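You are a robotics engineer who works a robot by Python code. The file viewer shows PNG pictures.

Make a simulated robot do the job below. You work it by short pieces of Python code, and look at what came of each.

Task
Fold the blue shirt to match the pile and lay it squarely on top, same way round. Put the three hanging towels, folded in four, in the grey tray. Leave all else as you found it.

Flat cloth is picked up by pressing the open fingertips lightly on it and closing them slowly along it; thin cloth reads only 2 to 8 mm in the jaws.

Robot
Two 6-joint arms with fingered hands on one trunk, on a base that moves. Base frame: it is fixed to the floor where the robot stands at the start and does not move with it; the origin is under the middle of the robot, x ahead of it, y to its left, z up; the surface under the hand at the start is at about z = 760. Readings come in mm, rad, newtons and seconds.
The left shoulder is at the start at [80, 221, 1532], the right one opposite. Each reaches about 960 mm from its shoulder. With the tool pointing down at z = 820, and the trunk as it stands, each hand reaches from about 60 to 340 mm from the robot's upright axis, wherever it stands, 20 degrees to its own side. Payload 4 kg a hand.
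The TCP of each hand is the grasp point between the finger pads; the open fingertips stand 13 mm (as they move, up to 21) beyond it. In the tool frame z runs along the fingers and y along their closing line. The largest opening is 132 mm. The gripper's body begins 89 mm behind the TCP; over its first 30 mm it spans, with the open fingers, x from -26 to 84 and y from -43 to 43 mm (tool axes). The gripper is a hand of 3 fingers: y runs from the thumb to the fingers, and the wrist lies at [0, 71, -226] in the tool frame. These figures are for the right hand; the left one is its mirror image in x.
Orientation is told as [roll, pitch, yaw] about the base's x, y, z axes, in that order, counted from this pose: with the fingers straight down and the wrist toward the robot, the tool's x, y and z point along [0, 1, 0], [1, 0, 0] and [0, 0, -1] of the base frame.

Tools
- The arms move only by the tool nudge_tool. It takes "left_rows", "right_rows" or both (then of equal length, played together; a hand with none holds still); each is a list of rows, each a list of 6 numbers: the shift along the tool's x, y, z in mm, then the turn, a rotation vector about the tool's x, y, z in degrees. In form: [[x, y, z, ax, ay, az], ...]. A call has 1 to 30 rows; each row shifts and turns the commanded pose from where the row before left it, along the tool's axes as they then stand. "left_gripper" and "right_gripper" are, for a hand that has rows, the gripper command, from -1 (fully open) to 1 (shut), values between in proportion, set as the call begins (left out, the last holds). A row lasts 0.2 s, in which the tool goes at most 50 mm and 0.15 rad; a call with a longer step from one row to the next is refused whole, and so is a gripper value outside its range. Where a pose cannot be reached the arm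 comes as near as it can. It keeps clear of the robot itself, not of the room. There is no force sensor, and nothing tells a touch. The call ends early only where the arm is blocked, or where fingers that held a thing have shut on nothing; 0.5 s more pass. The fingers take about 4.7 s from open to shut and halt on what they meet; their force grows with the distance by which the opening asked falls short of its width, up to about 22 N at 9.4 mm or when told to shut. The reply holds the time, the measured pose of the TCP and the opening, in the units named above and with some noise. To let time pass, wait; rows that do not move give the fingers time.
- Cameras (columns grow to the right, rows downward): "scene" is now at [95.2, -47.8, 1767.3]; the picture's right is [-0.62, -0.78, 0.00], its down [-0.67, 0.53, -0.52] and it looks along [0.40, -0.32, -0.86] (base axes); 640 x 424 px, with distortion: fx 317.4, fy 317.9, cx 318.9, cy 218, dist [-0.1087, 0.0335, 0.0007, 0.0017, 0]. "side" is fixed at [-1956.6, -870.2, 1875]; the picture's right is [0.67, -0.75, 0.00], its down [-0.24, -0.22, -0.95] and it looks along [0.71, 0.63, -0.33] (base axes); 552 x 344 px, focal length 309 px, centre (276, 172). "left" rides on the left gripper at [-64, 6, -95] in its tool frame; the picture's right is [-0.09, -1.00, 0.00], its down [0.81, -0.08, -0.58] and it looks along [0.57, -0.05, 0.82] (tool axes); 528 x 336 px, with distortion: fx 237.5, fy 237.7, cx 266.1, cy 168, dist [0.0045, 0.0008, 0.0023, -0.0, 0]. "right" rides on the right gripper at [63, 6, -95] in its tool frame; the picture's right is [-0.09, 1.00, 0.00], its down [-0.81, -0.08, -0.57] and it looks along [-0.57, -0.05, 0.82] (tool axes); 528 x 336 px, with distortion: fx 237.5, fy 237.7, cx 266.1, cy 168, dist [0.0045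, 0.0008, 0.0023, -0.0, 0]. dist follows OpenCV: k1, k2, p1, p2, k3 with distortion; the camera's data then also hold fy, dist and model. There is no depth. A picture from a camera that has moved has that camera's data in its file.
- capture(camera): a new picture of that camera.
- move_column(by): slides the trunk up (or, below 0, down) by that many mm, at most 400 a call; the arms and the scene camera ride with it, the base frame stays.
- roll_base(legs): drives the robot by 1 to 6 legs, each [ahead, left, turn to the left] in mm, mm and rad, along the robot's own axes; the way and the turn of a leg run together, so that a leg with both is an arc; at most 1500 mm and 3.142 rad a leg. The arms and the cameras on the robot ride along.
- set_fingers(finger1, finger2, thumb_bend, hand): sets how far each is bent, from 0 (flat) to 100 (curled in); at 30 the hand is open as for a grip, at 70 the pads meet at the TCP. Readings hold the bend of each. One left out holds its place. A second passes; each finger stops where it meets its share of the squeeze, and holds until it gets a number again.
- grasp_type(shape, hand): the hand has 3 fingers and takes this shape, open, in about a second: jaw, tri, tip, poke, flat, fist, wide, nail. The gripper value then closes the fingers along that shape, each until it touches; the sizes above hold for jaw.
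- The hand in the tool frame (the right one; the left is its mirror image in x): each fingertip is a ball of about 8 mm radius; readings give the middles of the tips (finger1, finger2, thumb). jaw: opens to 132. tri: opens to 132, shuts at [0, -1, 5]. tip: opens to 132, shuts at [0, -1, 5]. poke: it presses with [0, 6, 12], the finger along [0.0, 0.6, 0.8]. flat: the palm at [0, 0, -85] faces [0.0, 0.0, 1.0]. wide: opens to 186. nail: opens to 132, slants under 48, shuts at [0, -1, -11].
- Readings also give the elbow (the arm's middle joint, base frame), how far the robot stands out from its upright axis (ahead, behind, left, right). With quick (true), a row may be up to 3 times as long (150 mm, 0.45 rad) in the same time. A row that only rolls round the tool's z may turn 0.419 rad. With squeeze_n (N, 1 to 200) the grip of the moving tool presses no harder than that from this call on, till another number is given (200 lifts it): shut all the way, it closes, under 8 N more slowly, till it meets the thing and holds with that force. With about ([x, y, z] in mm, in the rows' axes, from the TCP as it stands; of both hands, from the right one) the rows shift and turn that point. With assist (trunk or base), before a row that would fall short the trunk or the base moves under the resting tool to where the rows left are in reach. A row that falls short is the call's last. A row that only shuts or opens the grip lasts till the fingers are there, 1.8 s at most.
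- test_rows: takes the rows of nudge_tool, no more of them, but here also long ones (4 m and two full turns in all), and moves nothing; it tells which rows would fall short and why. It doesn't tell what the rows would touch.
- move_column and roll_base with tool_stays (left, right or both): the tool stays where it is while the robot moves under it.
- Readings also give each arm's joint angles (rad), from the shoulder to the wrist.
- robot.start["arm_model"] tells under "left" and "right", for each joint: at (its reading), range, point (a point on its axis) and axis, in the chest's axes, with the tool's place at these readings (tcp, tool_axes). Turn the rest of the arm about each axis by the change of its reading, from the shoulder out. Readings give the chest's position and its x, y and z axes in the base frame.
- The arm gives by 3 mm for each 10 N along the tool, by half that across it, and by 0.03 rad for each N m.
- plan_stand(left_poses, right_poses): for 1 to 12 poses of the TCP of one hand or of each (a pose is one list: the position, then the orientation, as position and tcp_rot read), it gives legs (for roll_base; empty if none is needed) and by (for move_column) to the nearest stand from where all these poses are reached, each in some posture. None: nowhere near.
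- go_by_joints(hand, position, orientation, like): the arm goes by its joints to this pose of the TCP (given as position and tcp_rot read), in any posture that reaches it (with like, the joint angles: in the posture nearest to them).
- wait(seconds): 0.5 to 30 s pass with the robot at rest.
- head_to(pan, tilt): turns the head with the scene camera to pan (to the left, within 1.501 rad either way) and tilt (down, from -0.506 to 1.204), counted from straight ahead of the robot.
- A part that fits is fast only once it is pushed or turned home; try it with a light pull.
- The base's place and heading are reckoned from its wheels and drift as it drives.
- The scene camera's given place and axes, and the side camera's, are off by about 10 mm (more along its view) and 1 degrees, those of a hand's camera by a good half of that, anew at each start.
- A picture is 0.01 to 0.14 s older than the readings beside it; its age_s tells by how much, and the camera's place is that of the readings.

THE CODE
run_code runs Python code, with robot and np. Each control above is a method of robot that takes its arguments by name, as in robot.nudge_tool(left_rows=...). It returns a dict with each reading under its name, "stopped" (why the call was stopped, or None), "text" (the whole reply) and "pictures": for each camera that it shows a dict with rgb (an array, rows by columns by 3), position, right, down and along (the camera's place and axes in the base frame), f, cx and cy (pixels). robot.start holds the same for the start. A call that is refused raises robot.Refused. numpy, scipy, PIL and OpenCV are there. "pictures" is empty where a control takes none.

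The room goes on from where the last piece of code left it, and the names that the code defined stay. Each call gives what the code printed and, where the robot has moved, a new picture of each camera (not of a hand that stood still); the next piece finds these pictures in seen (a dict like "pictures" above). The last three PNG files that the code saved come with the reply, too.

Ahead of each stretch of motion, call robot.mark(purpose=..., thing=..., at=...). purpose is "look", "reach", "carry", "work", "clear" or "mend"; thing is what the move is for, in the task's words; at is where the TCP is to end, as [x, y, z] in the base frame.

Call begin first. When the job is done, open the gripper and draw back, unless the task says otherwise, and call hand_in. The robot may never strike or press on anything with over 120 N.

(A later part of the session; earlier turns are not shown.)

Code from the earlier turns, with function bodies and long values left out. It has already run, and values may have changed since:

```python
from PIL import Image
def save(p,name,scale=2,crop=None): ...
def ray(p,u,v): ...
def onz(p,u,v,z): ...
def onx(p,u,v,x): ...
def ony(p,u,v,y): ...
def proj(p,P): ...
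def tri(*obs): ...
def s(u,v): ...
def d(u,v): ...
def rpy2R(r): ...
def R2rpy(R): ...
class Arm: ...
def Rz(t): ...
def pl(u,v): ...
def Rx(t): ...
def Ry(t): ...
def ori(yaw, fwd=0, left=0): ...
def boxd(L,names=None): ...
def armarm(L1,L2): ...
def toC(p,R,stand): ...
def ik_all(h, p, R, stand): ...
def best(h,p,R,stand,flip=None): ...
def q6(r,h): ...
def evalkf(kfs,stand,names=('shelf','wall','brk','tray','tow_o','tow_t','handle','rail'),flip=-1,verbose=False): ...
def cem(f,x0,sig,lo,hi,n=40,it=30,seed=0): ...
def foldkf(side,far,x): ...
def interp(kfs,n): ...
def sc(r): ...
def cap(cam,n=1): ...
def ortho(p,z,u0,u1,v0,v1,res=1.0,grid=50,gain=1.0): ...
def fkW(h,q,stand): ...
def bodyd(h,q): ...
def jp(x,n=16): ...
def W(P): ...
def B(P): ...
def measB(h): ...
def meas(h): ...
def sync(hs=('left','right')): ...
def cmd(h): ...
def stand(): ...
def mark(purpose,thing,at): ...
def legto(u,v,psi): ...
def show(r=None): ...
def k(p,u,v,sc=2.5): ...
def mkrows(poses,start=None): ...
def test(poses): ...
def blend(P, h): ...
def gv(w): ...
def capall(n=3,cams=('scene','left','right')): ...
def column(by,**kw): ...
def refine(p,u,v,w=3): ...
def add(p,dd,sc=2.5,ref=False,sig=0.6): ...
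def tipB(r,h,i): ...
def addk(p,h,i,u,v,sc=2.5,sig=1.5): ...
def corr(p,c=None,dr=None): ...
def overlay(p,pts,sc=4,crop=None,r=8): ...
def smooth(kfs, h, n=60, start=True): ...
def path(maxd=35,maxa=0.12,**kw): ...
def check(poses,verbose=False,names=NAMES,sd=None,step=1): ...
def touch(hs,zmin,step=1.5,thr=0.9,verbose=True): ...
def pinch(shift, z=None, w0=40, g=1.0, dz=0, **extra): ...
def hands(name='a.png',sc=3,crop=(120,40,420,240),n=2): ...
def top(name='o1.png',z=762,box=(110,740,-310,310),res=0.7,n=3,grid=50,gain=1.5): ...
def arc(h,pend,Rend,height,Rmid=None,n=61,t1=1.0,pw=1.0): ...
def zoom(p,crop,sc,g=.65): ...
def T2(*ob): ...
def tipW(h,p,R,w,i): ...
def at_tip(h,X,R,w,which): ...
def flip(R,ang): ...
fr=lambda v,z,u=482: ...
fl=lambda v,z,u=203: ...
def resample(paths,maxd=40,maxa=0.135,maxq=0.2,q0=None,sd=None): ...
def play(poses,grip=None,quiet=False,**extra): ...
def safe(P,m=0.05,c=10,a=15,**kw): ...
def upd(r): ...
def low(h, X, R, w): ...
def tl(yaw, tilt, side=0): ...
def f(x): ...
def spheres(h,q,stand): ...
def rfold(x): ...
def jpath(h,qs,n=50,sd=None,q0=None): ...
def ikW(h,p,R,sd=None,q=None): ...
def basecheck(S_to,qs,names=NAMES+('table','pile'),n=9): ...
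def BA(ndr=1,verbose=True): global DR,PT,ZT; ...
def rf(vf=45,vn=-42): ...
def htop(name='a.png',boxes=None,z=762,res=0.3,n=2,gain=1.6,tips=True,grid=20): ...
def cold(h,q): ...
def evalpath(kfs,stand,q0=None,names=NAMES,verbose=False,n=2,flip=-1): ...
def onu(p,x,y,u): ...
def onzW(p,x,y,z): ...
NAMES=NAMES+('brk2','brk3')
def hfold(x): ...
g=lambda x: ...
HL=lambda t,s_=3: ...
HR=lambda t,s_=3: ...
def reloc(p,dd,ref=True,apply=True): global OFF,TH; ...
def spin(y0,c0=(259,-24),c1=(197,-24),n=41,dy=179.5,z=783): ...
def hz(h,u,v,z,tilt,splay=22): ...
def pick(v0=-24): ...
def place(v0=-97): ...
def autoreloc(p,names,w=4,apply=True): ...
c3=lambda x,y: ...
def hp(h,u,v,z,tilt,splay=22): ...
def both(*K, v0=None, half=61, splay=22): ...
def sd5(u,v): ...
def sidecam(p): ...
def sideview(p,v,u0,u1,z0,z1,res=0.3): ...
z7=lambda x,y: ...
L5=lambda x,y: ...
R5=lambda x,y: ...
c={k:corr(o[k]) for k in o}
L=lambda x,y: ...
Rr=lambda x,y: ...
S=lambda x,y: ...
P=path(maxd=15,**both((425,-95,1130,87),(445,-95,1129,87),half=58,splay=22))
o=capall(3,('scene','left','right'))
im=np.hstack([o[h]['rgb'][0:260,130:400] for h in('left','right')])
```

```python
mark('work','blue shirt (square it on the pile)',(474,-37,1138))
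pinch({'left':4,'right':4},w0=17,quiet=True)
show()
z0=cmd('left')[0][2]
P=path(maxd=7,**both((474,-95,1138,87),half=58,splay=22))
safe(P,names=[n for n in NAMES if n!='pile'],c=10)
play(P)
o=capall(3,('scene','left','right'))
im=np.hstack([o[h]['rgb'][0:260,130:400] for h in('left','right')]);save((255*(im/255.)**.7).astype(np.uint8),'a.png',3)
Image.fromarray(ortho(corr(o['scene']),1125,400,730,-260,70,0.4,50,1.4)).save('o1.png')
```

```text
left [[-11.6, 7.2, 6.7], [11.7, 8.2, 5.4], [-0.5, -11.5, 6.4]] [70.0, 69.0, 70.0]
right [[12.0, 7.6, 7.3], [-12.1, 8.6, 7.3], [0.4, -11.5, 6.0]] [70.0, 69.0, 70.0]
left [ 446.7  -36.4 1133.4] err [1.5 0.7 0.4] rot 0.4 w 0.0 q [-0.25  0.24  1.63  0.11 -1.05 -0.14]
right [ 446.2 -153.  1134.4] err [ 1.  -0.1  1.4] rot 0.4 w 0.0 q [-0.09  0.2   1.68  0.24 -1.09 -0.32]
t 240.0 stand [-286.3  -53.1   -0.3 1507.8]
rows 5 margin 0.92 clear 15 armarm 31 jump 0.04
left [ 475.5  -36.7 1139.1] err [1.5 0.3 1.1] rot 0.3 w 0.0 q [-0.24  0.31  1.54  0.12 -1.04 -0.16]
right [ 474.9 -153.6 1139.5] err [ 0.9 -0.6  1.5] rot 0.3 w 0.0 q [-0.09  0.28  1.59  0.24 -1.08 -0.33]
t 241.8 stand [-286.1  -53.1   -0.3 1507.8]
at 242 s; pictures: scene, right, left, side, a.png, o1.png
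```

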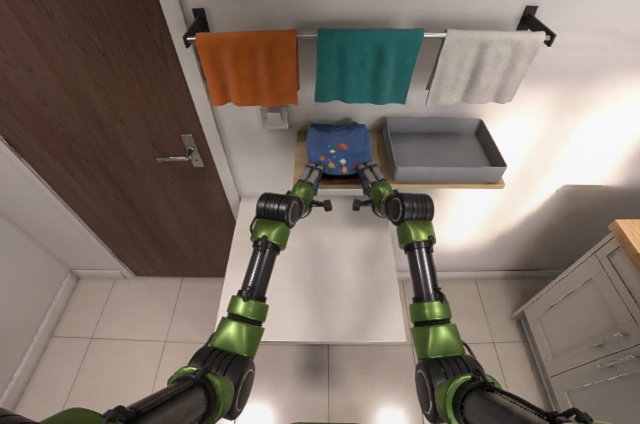

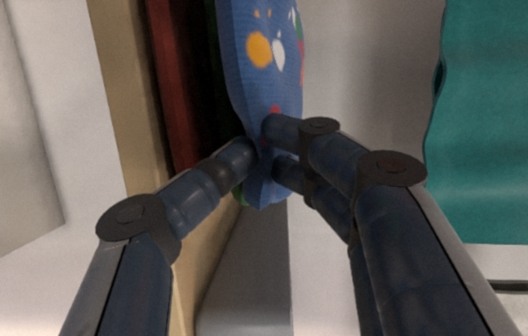

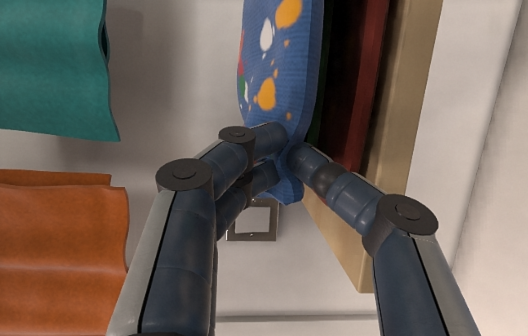

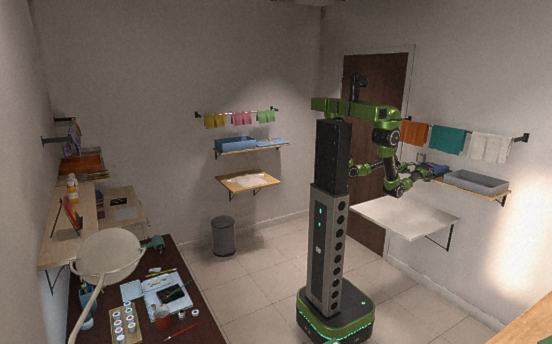

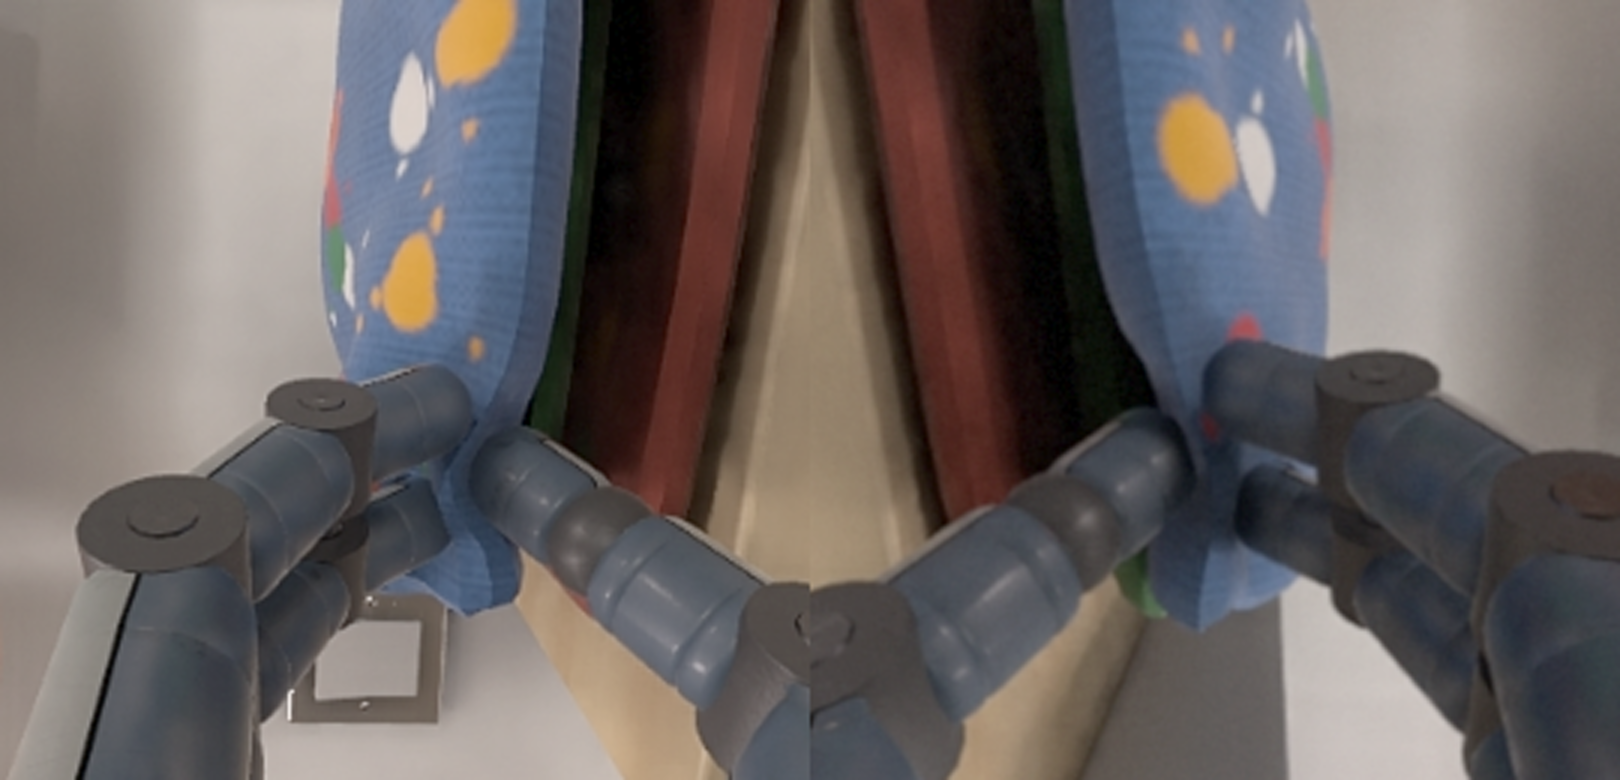

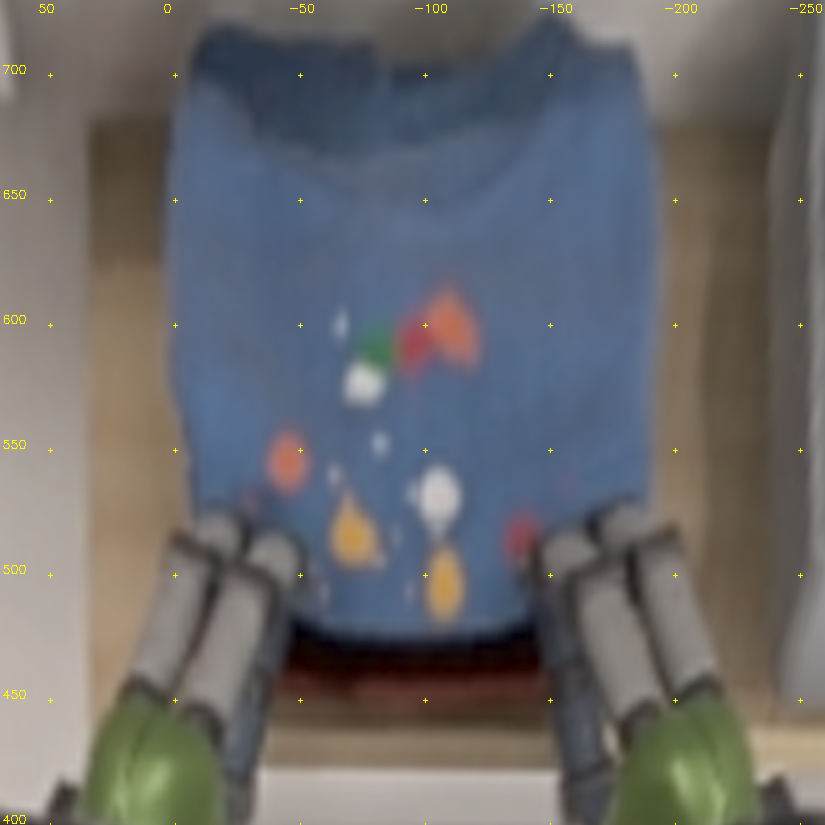

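```python
c={k:corr(o[k]) for k in o}
save(zoom(o['left'],(200,0,400,240),4,.45),'l.png',1)
save(zoom(o['right'],(130,0,330,240),4,.45),'r.png',1)
save(zoom(o['scene'],(285,110,395,200),9,.55),'s.png',1)
for nm,Pw in dict(g=(483,-188,1118),r=(487,-100,1098),g2=(483,-100,1113)).items():
    print(nm,[(k,np.round(proj(c[k],B(Pw)),1)) for k in c])
```

```text
g [('scene', array([[372.6, 174.2]])), ('left', array([[ 353.5, -187. ]])), ('right', array([[230.6, 217.4]]))]
r [('scene', array([[341.1, 178.4]])), ('left', array([[363.2,  45.6]])), ('right', array([[174.9,  49.1]]))]
g2 [('scene', array([[341.3, 175.6]])), ('left', array([[338.6,  41. ]])), ('right', array([[202.1,  44.3]]))]
at 242 s; pictures: l.png, r.png, s.png
```

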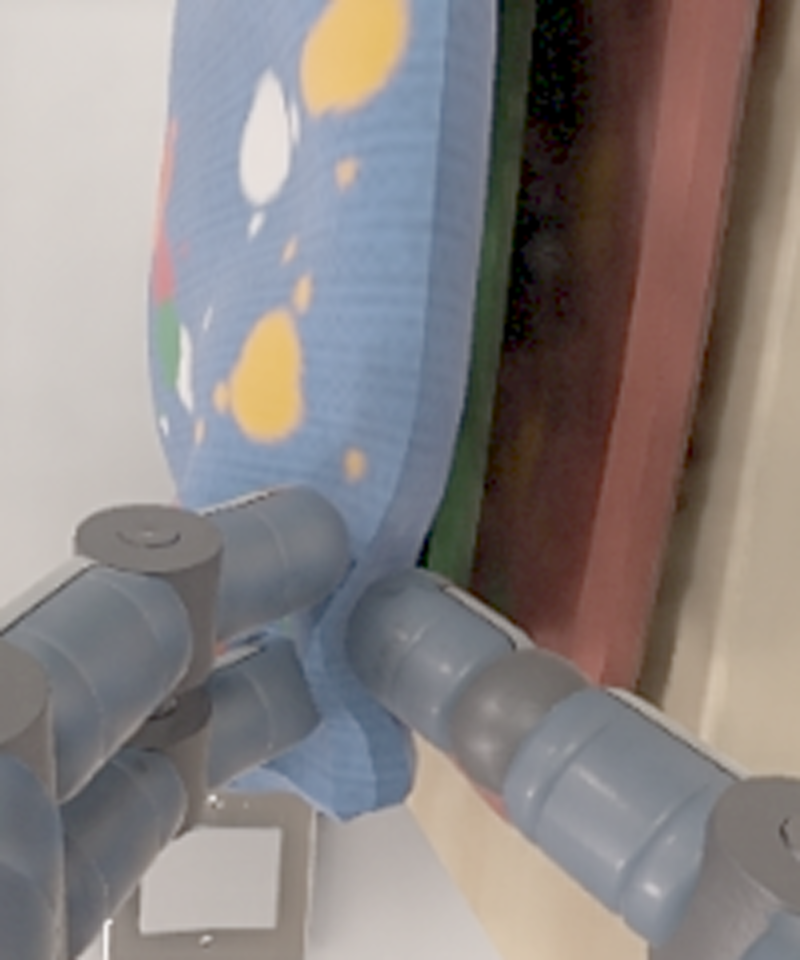

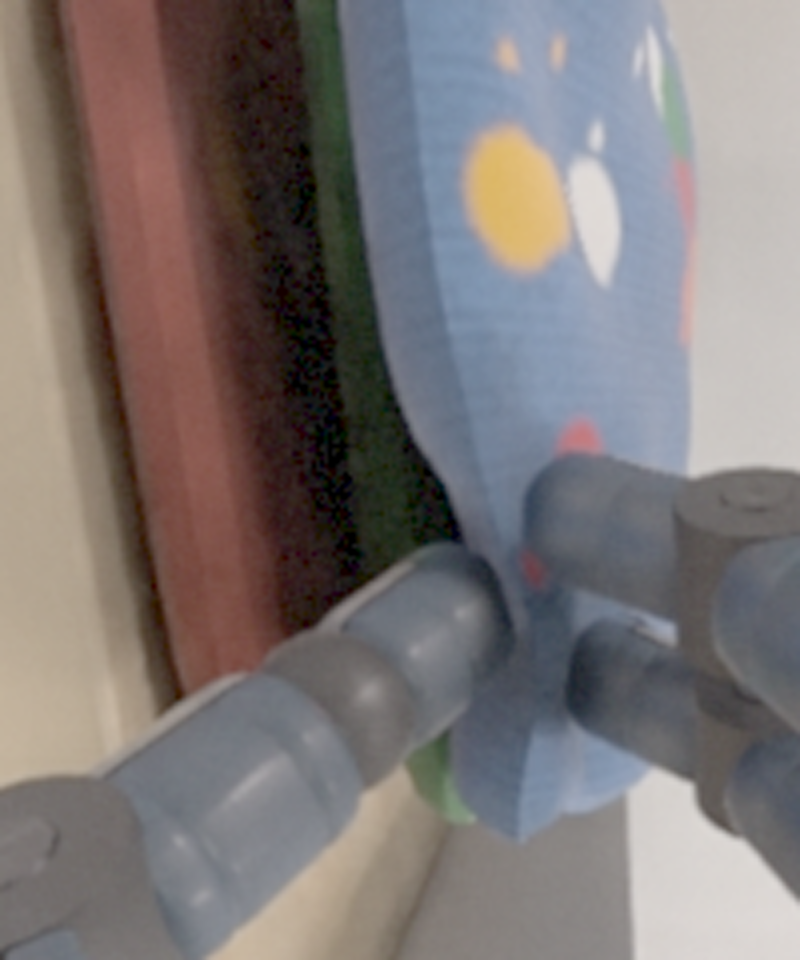

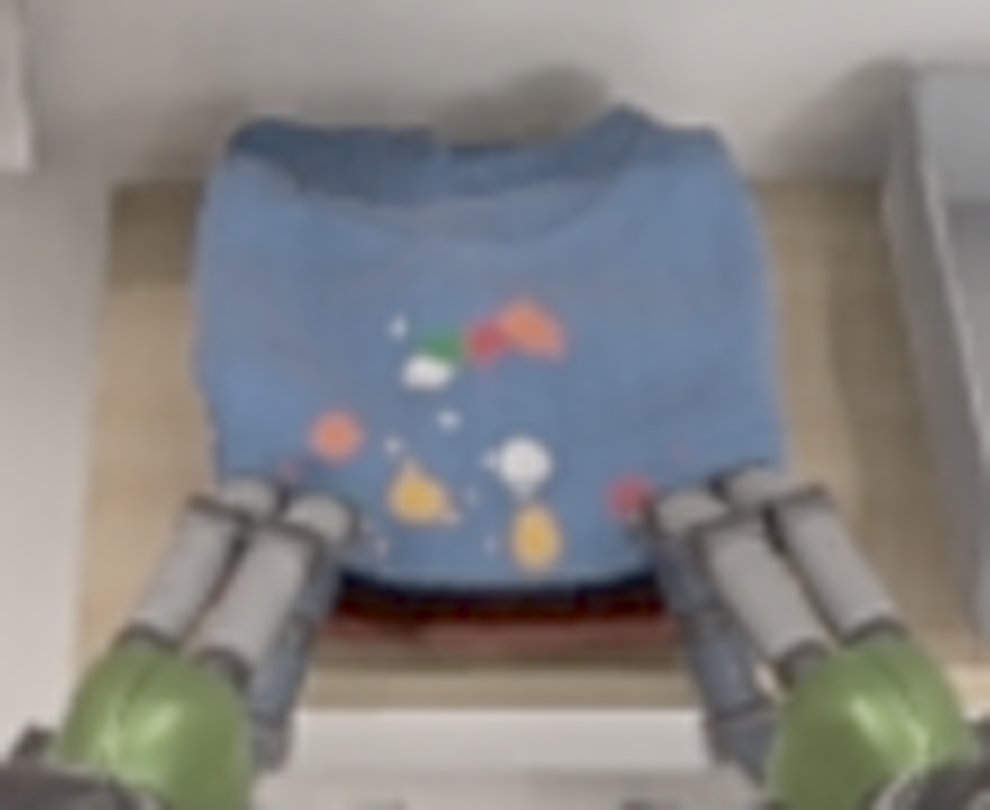

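```python
L=lambda x,y:(c['left'],200+(x+.5)/4-.5,(y+.5)/4-.5)
Rr=lambda x,y:(c['right'],130+(x+.5)/4-.5,(y+.5)/4-.5)
S=lambda x,y:(c['scene'],285+(x+.5)/9-.5,110+(y+.5)/9-.5)
print('cam',W(c['left']['position']),W(c['right']['position']))
print('green corner',[onu(*Rr(465,822),u).round(0) for u in(483,495,505,515)])
print('blue corner',[onu(*Rr(520,840),u).round(0) for u in(470,483,495)])
print('green low edge L',[onu(*L(522,170),u).round(0) for u in(483,495,505,515,530)])
print('green low edge R',[onu(*Rr(318,200),u).round(0) for u in(483,495,505,515,530)])
print('green low edge L2',[onu(*L(472,560),u).round(0) for u in(483,495,505,515,530)])
print('red yellow spot',T2(L(595,180),Rr(225,160)))
print('red front',[onu(*L(690,170),u).round(0) for u in(475,483,495)],[onzW(*S(500,632),z).round(0) for z in(1095,1100,1105)])
print('blue yellow',T2(L(355,50),Rr(517,198),S(536,537)))
print('blue white',T2(L(265,140),Rr(595,218),S(524,462)))
```

```text
cam [ 353.25  -61.43 1157.42] [ 363.65 -132.16 1149.29]
green corner [array([ 483., -181., 1127.]), array([ 495., -186., 1125.]), array([ 505., -190., 1123.]), array([ 515., -194., 1121.])]
blue corner [array([ 470., -178., 1136.]), array([ 483., -184., 1134.]), array([ 495., -189., 1133.])]
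green low edge L [array([ 483.,  -99., 1117.]), array([ 495., -103., 1114.]), array([ 505., -106., 1111.]), array([ 515., -108., 1107.]), array([ 530., -113., 1103.])]
green low edge R [array([ 483., -103., 1116.]), array([ 495., -100., 1113.]), array([ 505.,  -97., 1110.]), array([ 515.,  -95., 1107.]), array([ 530.,  -91., 1103.])]
green low edge L2 [array([ 483.,  -49., 1119.]), array([ 495.,  -48., 1115.]), array([ 505.,  -47., 1112.]), array([ 515.,  -46., 1109.]), array([ 530.,  -45., 1104.])]
red yellow spot (array([ 480.8,  -98.2, 1107.4]), [1.0, 1.0])
red front [array([ 475.,  -98., 1099.]), array([ 483., -101., 1095.]), array([ 495., -104., 1090.])] [array([ 485.,  -97., 1095.]), array([ 480.,  -97., 1100.]), array([ 475.,  -97., 1105.])]
blue yellow (array([ 477.3, -106.8, 1140.9]), [1.8, 1.6, 1.6])
blue white (array([ 502.8, -104.1, 1149.1]), [1.8, 1.6, 1.2])
at 242 s; pictures: none, as the robot has not moved
```

```python
mark('clear','blue shirt',(395,-10,1150))
P={h:[cmd(h)]*5 for h in('left','right')}
play(P,grip={'left':gv(26),'right':gv(26)},quiet=True)
P=path(maxd=12,**both((455,-95,1136,87),(425,-95,1136,87),half=58,splay=22))
play(P)
o=capall(4,('scene','left','right'));c={k:corr(o[k]) for k in o}
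save(zoom(o['left'],(200,0,400,240),4,.45),'l.png',1)
save(zoom(o['right'],(130,0,330,240),4,.45),'r.png',1)
save(zoom(o['scene'],(285,110,395,200),9,.55),'s.png',1)
```

```text
left [ 426.6  -36.4 1137. ] err [1.6 0.6 1. ] rot 0.4 w 26.0 q [-0.27  0.19  1.71  0.1  -1.07 -0.13]
right [ 426.1 -152.9 1138. ] err [1.1 0.1 2. ] rot 0.4 w 28.2 q [-0.1   0.15  1.75  0.23 -1.11 -0.3 ]
t 245.2 stand [-287.2  -53.2   -0.3 1507.8]
at 245 s; pictures: scene, right, left, side, l.png, r.png, s.png
```

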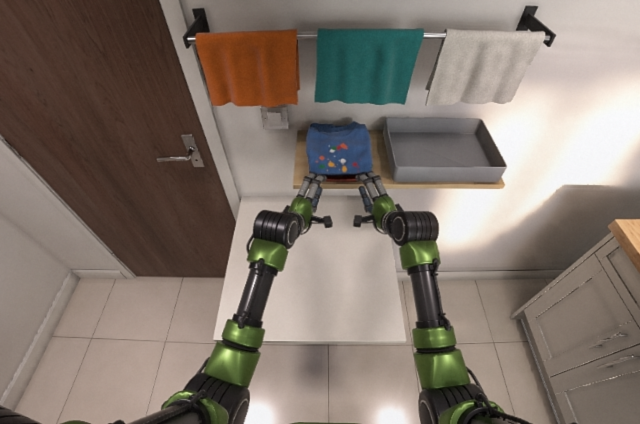

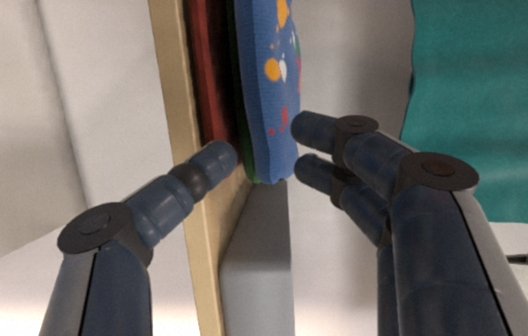

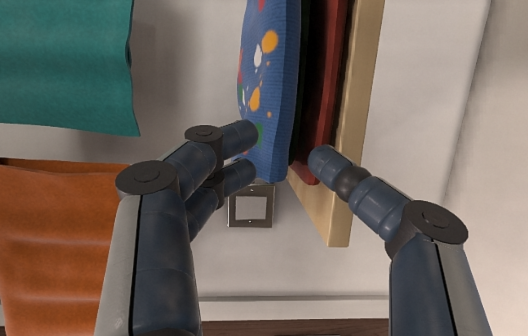

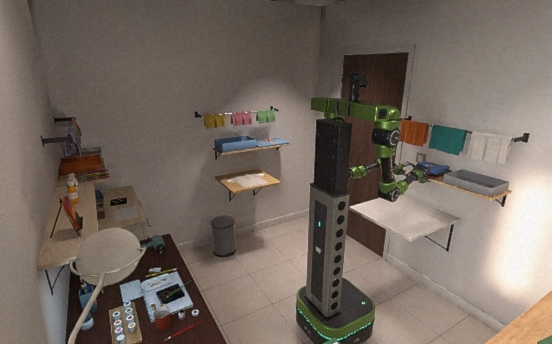

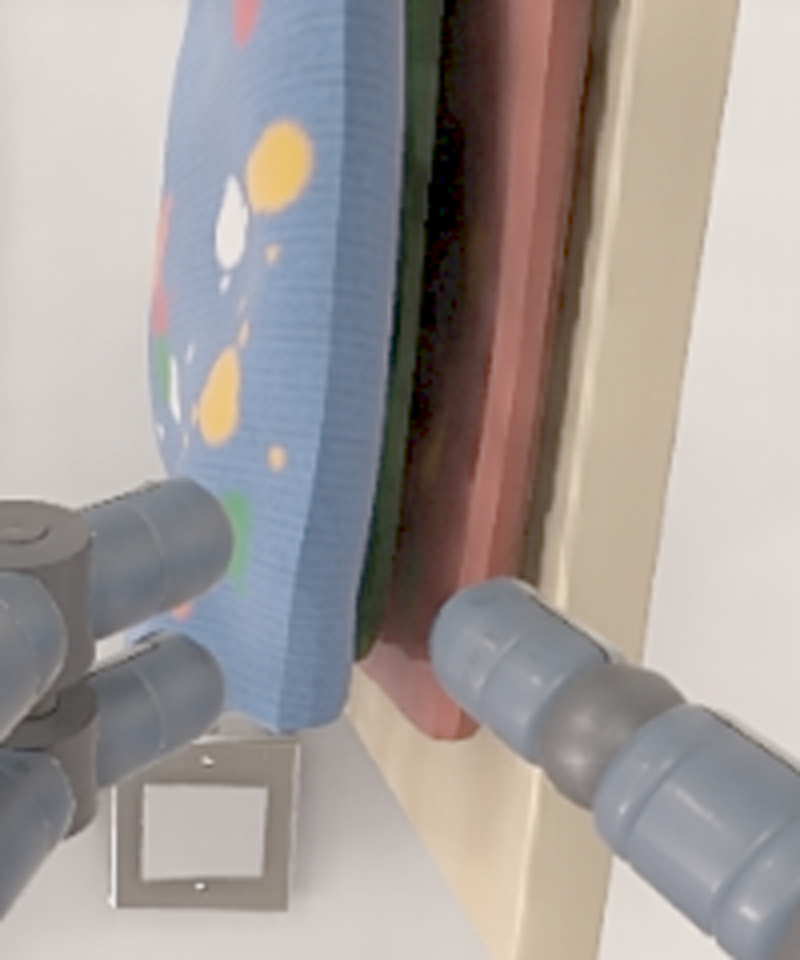

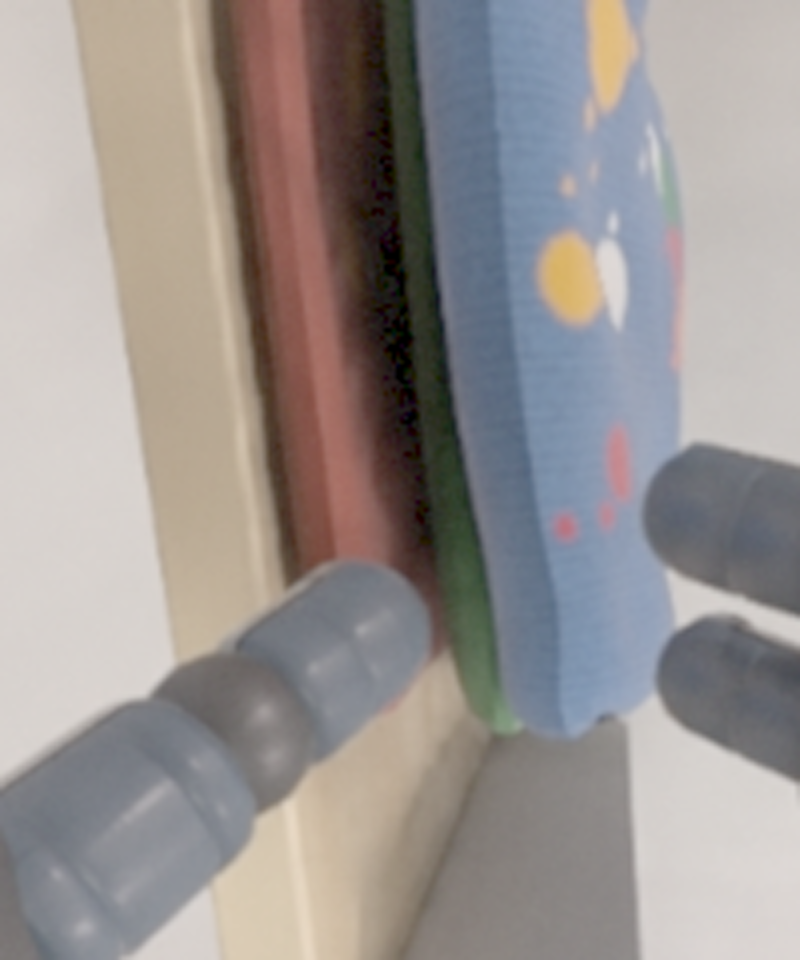

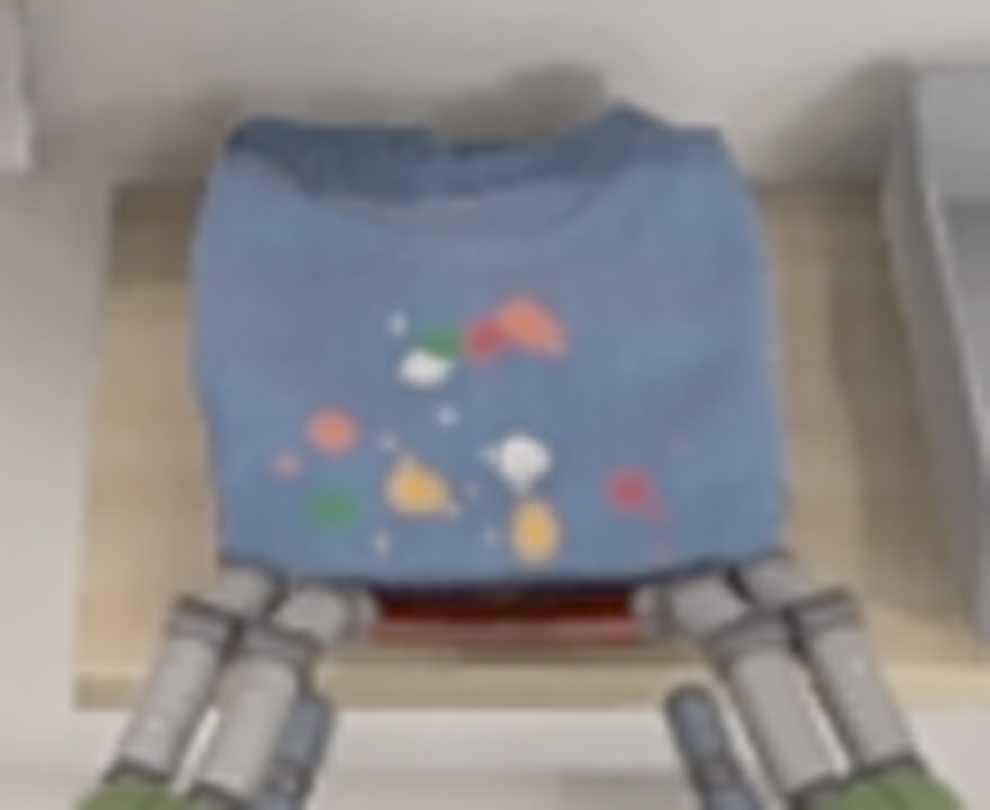

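```python
cprev=c
L=lambda x,y:(c['left'],200+(x+.5)/4-.5,(y+.5)/4-.5)
Rr=lambda x,y:(c['right'],130+(x+.5)/4-.5,(y+.5)/4-.5)
S=lambda x,y:(c['scene'],285+(x+.5)/9-.5,110+(y+.5)/9-.5)
print('green corner R',[onu(*Rr(508,733),u).round(0) for u in(483,495,505,515)])
print('green corner L',[onu(*L(362,660),u).round(0) for u in(483,495,505,515)])
print('red corner L',[onu(*L(447,740),u).round(0) for u in(475,483,495)])
print('blue corner R',T2(Rr(560,738),S(783,560)),'L',T2(L(280,730),S(222,562)))
print('green low edge L',[onu(*L(433,170),u).round(0) for u in(483,495,505,515,530)])
print('green low edge R',[onu(*Rr(405,280),u).round(0) for u in(483,495,505,515,530)])
print('blue yellow',T2(L(281,165),Rr(571,278),S(534,530)))
print('red mid',T2(L(161,290),Rr(677,255),S(487,340)))
print('far',[onzW(*S(x,y),1140).round(0) for x,y in[(235,125),(480,150),(625,105),(720,130)]])
```

```text
green corner R [array([ 483., -183., 1126.]), array([ 495., -187., 1124.]), array([ 505., -190., 1123.]), array([ 515., -193., 1122.])]
green corner L [array([ 483.,  -24., 1122.]), array([ 495.,  -21., 1119.]), array([ 505.,  -19., 1117.]), array([ 515.,  -17., 1115.])]
red corner L [array([ 475.,  -11., 1105.]), array([ 483.,   -8., 1103.]), array([ 495.,   -5., 1100.])]
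blue corner R (array([ 473.5, -181.9, 1136.2]), [0.4, 0.4]) L (array([ 473.6,  -11.1, 1137.4]), [0.8, 0.8])
green low edge L [array([ 483., -112., 1116.]), array([ 495., -115., 1113.]), array([ 505., -118., 1111.]), array([ 515., -121., 1109.]), array([ 530., -125., 1106.])]
green low edge R [array([ 483., -103., 1114.]), array([ 495., -101., 1112.]), array([ 505.,  -99., 1110.]), array([ 515.,  -98., 1108.]), array([ 530.,  -95., 1105.])]
blue yellow (array([ 478.4, -106.8, 1143. ]), [2.3, 1.5, 1.5])
red mid (array([ 542.2,  -94.5, 1164.7]), [3.5, 2.4, 1.8])
far [array([ 695.,   -9., 1140.]), array([ 679.,  -96., 1140.]), array([ 705., -149., 1140.]), array([ 690., -182., 1140.])]
at 245 s; pictures: none, as the robot has not moved
```

```python
NP=[n for n in NAMES if n!='pile']
mark('mend','blue shirt and green shirt (pile slid 22 mm)',(457,-37,1130))
P=path(maxd=15,**both((455,-95,1136,87),(480,-95,1136,87),half=58,splay=22))
safe(P,names=NP,c=5)
play(P,grip={'left':gv(24),'right':gv(24)},quiet=True)
pinch({'left':-5,'right':-5},w0=20,quiet=True)
P=path(maxd=5,**both((457,-95,1129,87),half=58,splay=22))
play(P)
o=capall(4,('scene','left','right'));c={k:corr(o[k]) for k in o}
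save(zoom(o['left'],(200,0,400,240),4,.45),'l.png',1)
save(zoom(o['right'],(130,0,330,240),4,.45),'r.png',1)
save(zoom(o['scene'],(285,110,395,200),9,.55),'s.png',1)
```

```text
rows 4 margin 0.88 clear 9 armarm 31 jump 0.06
left [[-12.1, 7.3, 6.9], [12.3, 9.2, 6.8], [0.0, -11.9, 4.7]] [70.0, 69.0, 70.0]
right [[12.2, 7.1, 5.5], [-12.5, 9.3, 6.4], [0.0, -10.8, 5.3]] [70.0, 69.0, 69.0]
left [ 458.7  -36.2 1129.5] err [1.7 0.8 0.5] rot 0.4 w 0.0 q [-0.25  0.26  1.58  0.12 -1.03 -0.15]
right [ 457.9 -153.5 1130.8] err [ 0.9 -0.5  1.8] rot 0.4 w 0.0 q [-0.09  0.23  1.63  0.24 -1.07 -0.33]
t 250.2 stand [-286.2  -53.1   -0.3 1507.8]
at 251 s; pictures: scene, right, left, side, l.png, r.png, s.png
```

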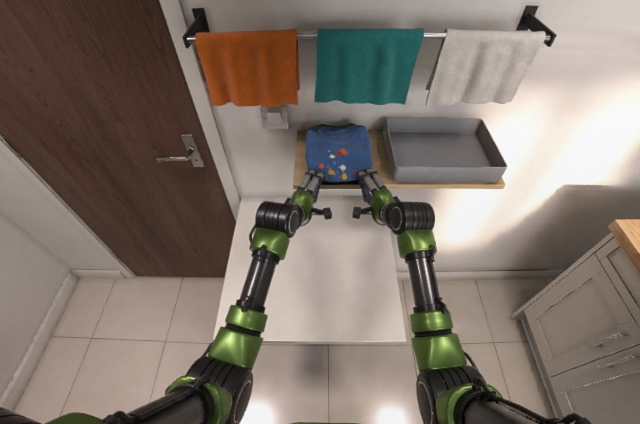

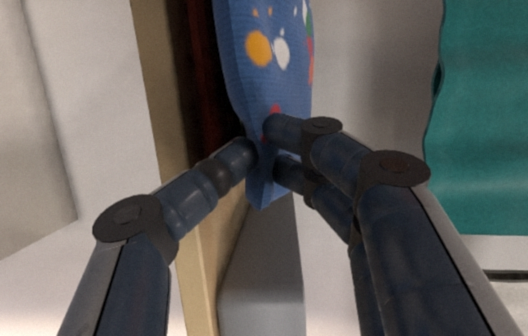

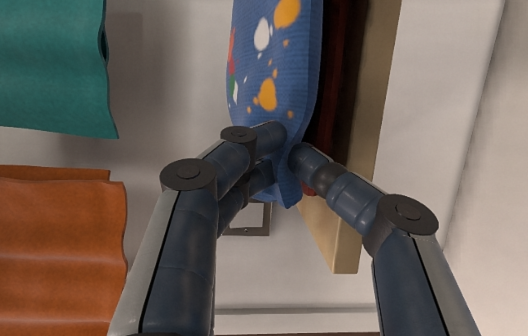

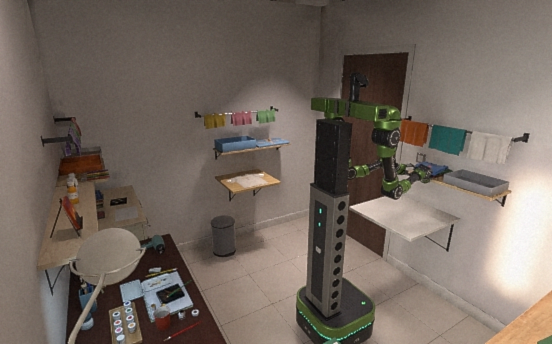

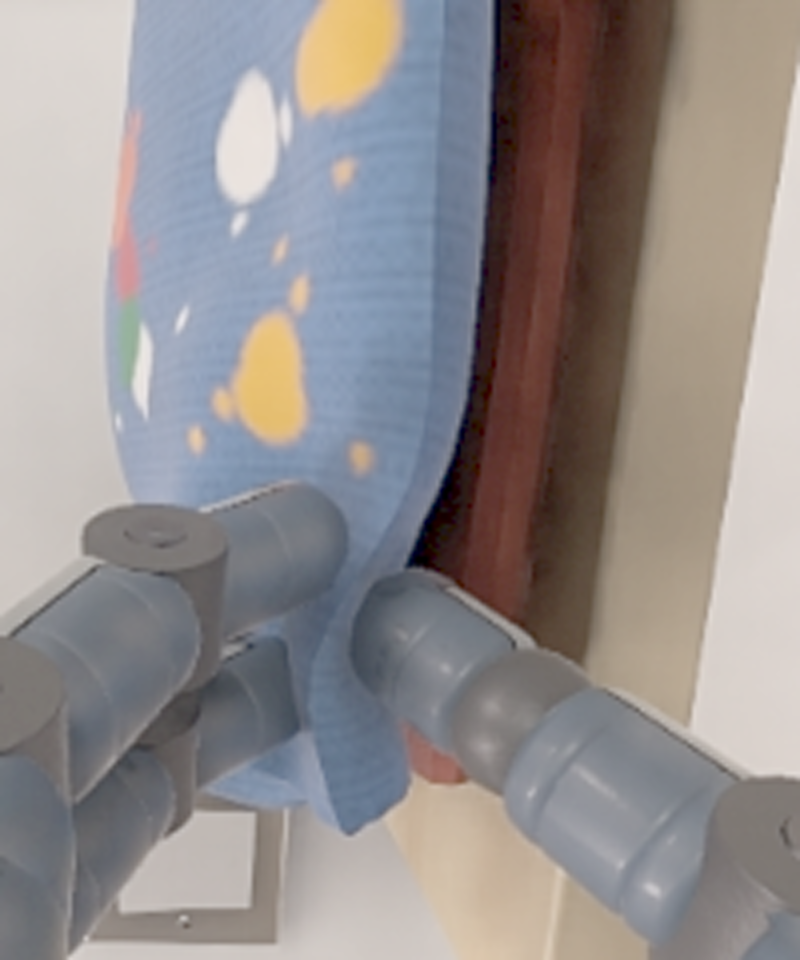

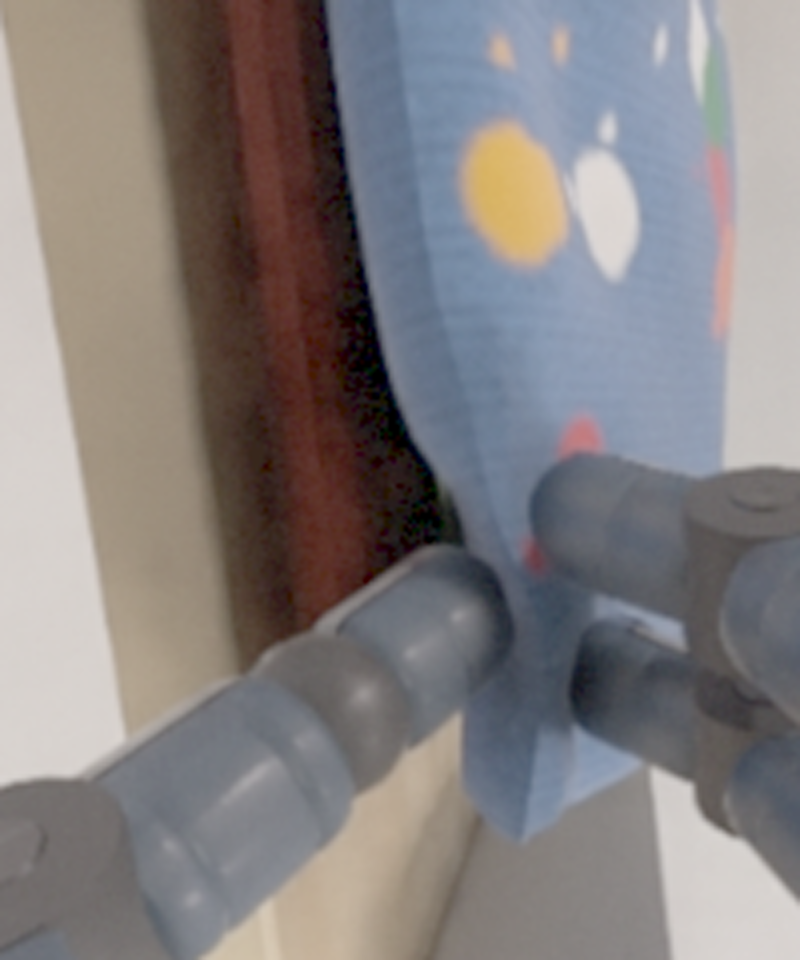

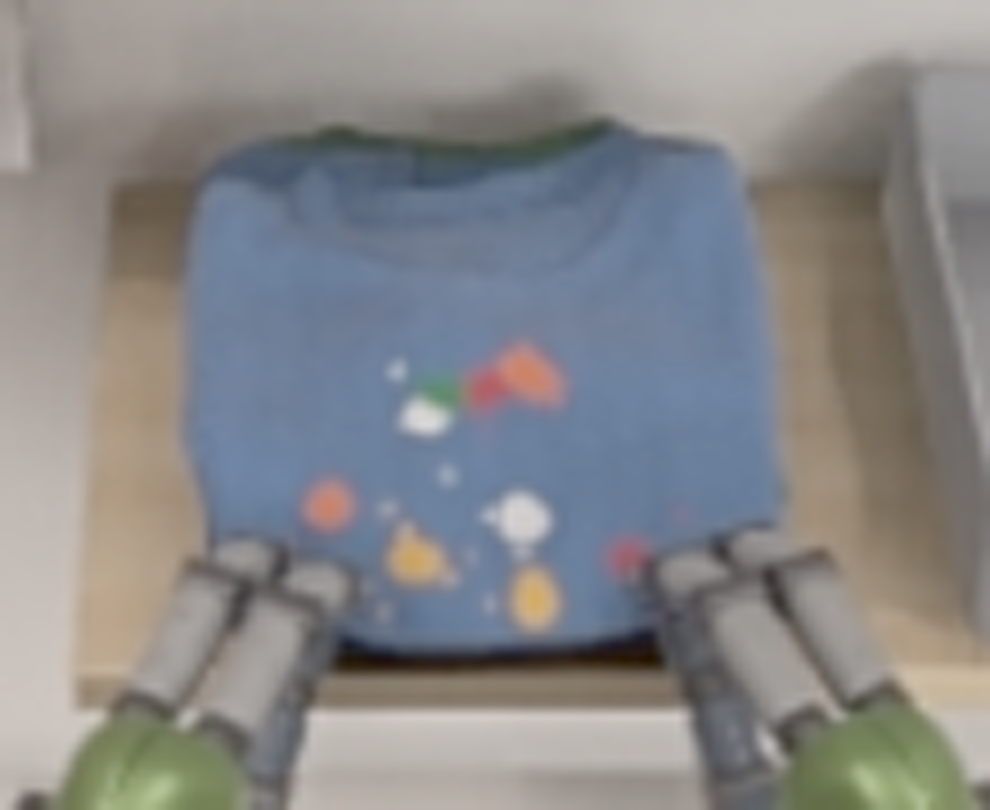

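```python
mark('mend','blue shirt (lift the fold and set it square)',(492,-37,1140))
P=path(maxd=10,**both((459,-95,1145,87),(468,-95,1160,87),half=58,splay=22))
safe(P,names=NP,c=5)
play(P)
oa=o;ca=c
o=capall(4,('scene','left','right'));c={k:corr(o[k]) for k in o}
save(zoom(o['left'],(200,0,400,240),4,.45),'l.png',1)
save(zoom(o['right'],(130,0,330,240),4,.45),'r.png',1)
Image.fromarray(np.hstack([ortho(x['scene'],1125,400,760,-230,50,0.4,50,1.8) for x in(ca,c)])).save('o1.png')
```

```text
rows 4 margin 0.87 clear 29 armarm 31 jump 0.02
left [ 469.5  -36.4 1160.4] err [1.5 0.6 0.4] rot 0.3 w 0.0 q [-0.24  0.31  1.61  0.12 -1.1  -0.15]
right [ 468.8 -154.1 1161.7] err [ 0.8 -1.1  1.7] rot 0.4 w 0.0 q [-0.09  0.28  1.66  0.24 -1.15 -0.31]
t 252.8 stand [-285.7  -53.1   -0.3 1507.8]
at 253 s; pictures: scene, right, left, side, l.png, r.png, o1.png
```

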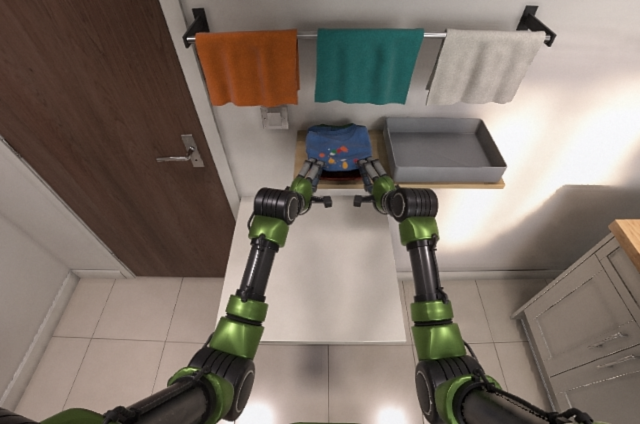

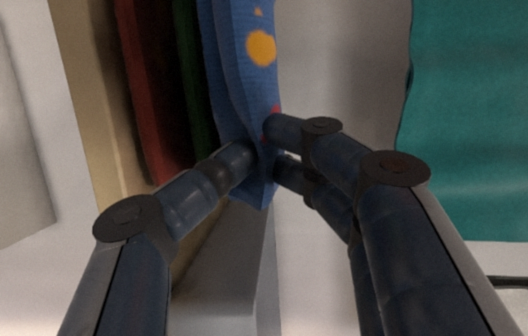

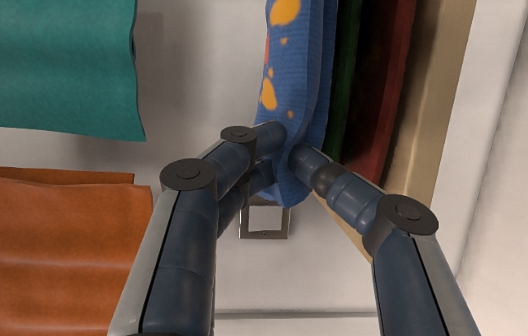

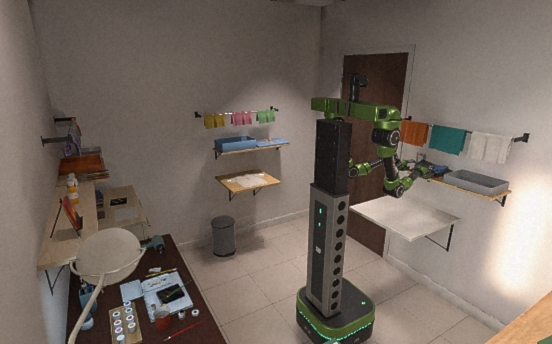

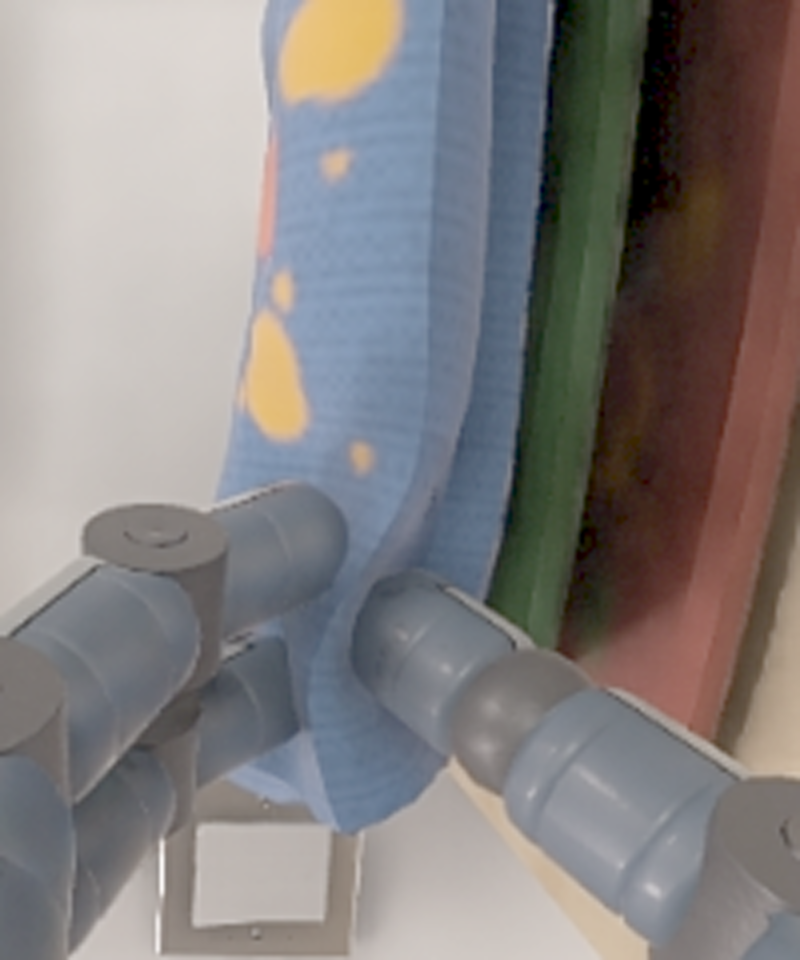

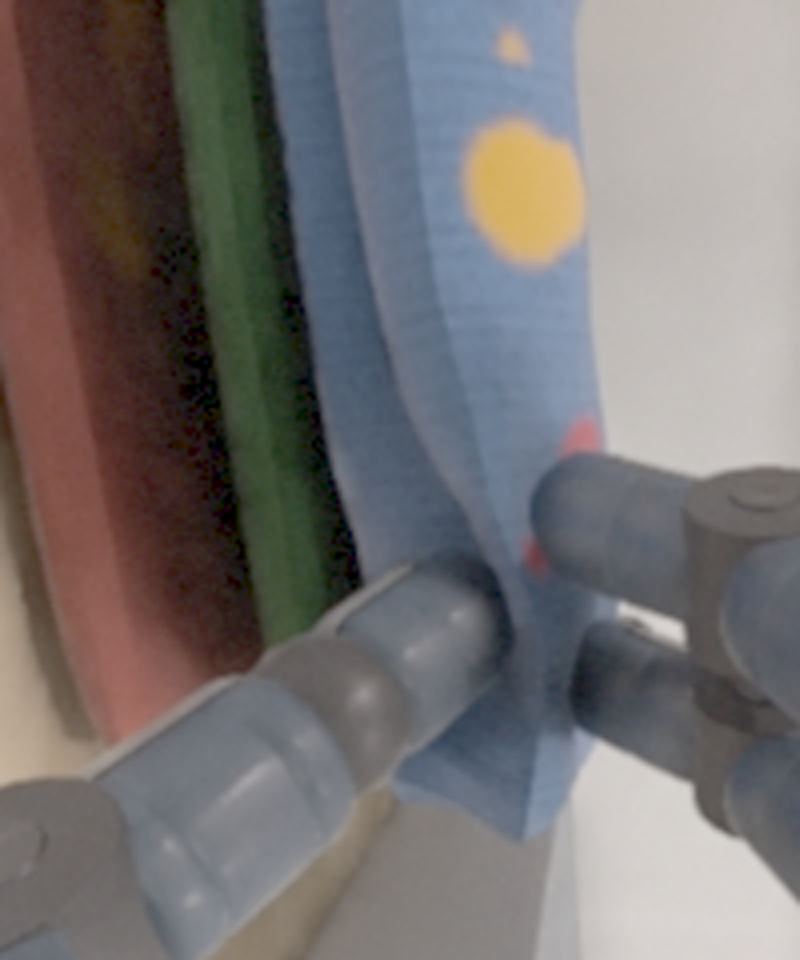

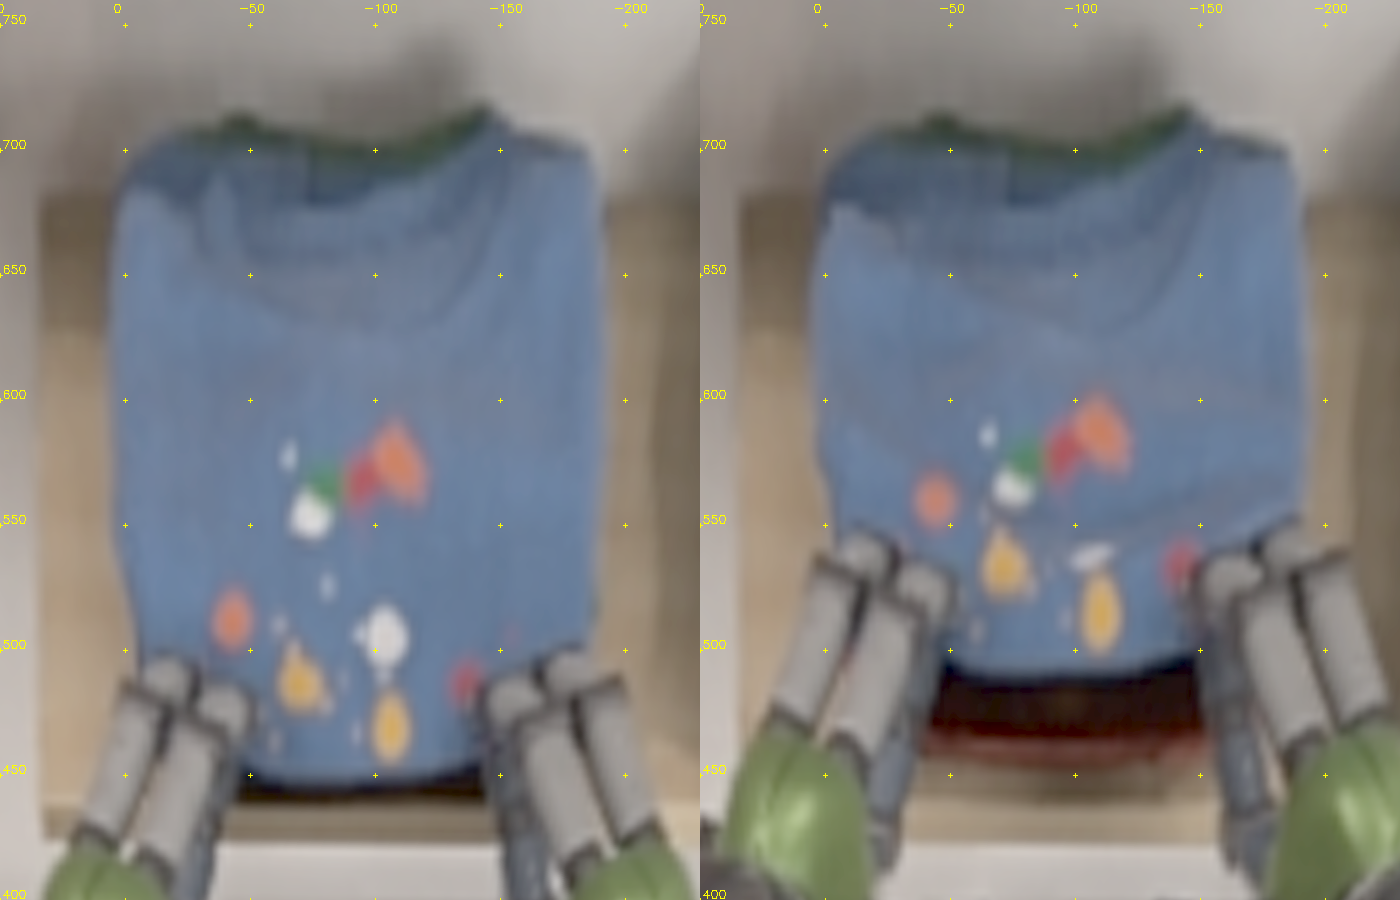

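```python
P=path(maxd=6,maxa=.06,**both((474,-95,1155,78),(484,-95,1150,78),half=58,splay=22))
safe(P,names=NP,c=5)
play(P)
oa=o;ca=c
o=capall(4,('scene','left','right'));c={k:corr(o[k]) for k in o}
save(zoom(o['left'],(200,0,400,240),4,.45),'l.png',1)
save(zoom(o['right'],(130,0,330,240),4,.45),'r.png',1)
Image.fromarray(np.hstack([ortho(x['scene'],1125,400,760,-230,50,0.4,50,1.8) for x in(ca,c)])).save('o1.png')
```

```text
rows 5 margin 0.67 clear 23 armarm 29 jump 0.07
left [ 485.2  -36.5 1150.9] err [1.2 0.5 0.9] rot 0.1 w 0.0 q [-0.24  0.41  1.54  0.09 -1.28 -0.13]
right [ 484.8 -153.9 1151.4] err [ 0.8 -0.9  1.4] rot 0.2 w 0.0 q [-0.1   0.38  1.59  0.18 -1.32 -0.28]
t 254.5 stand [-285.6  -53.2   -0.3 1507.8]
at 256 s; pictures: scene, right, left, side, l.png, r.png, o1.png
```

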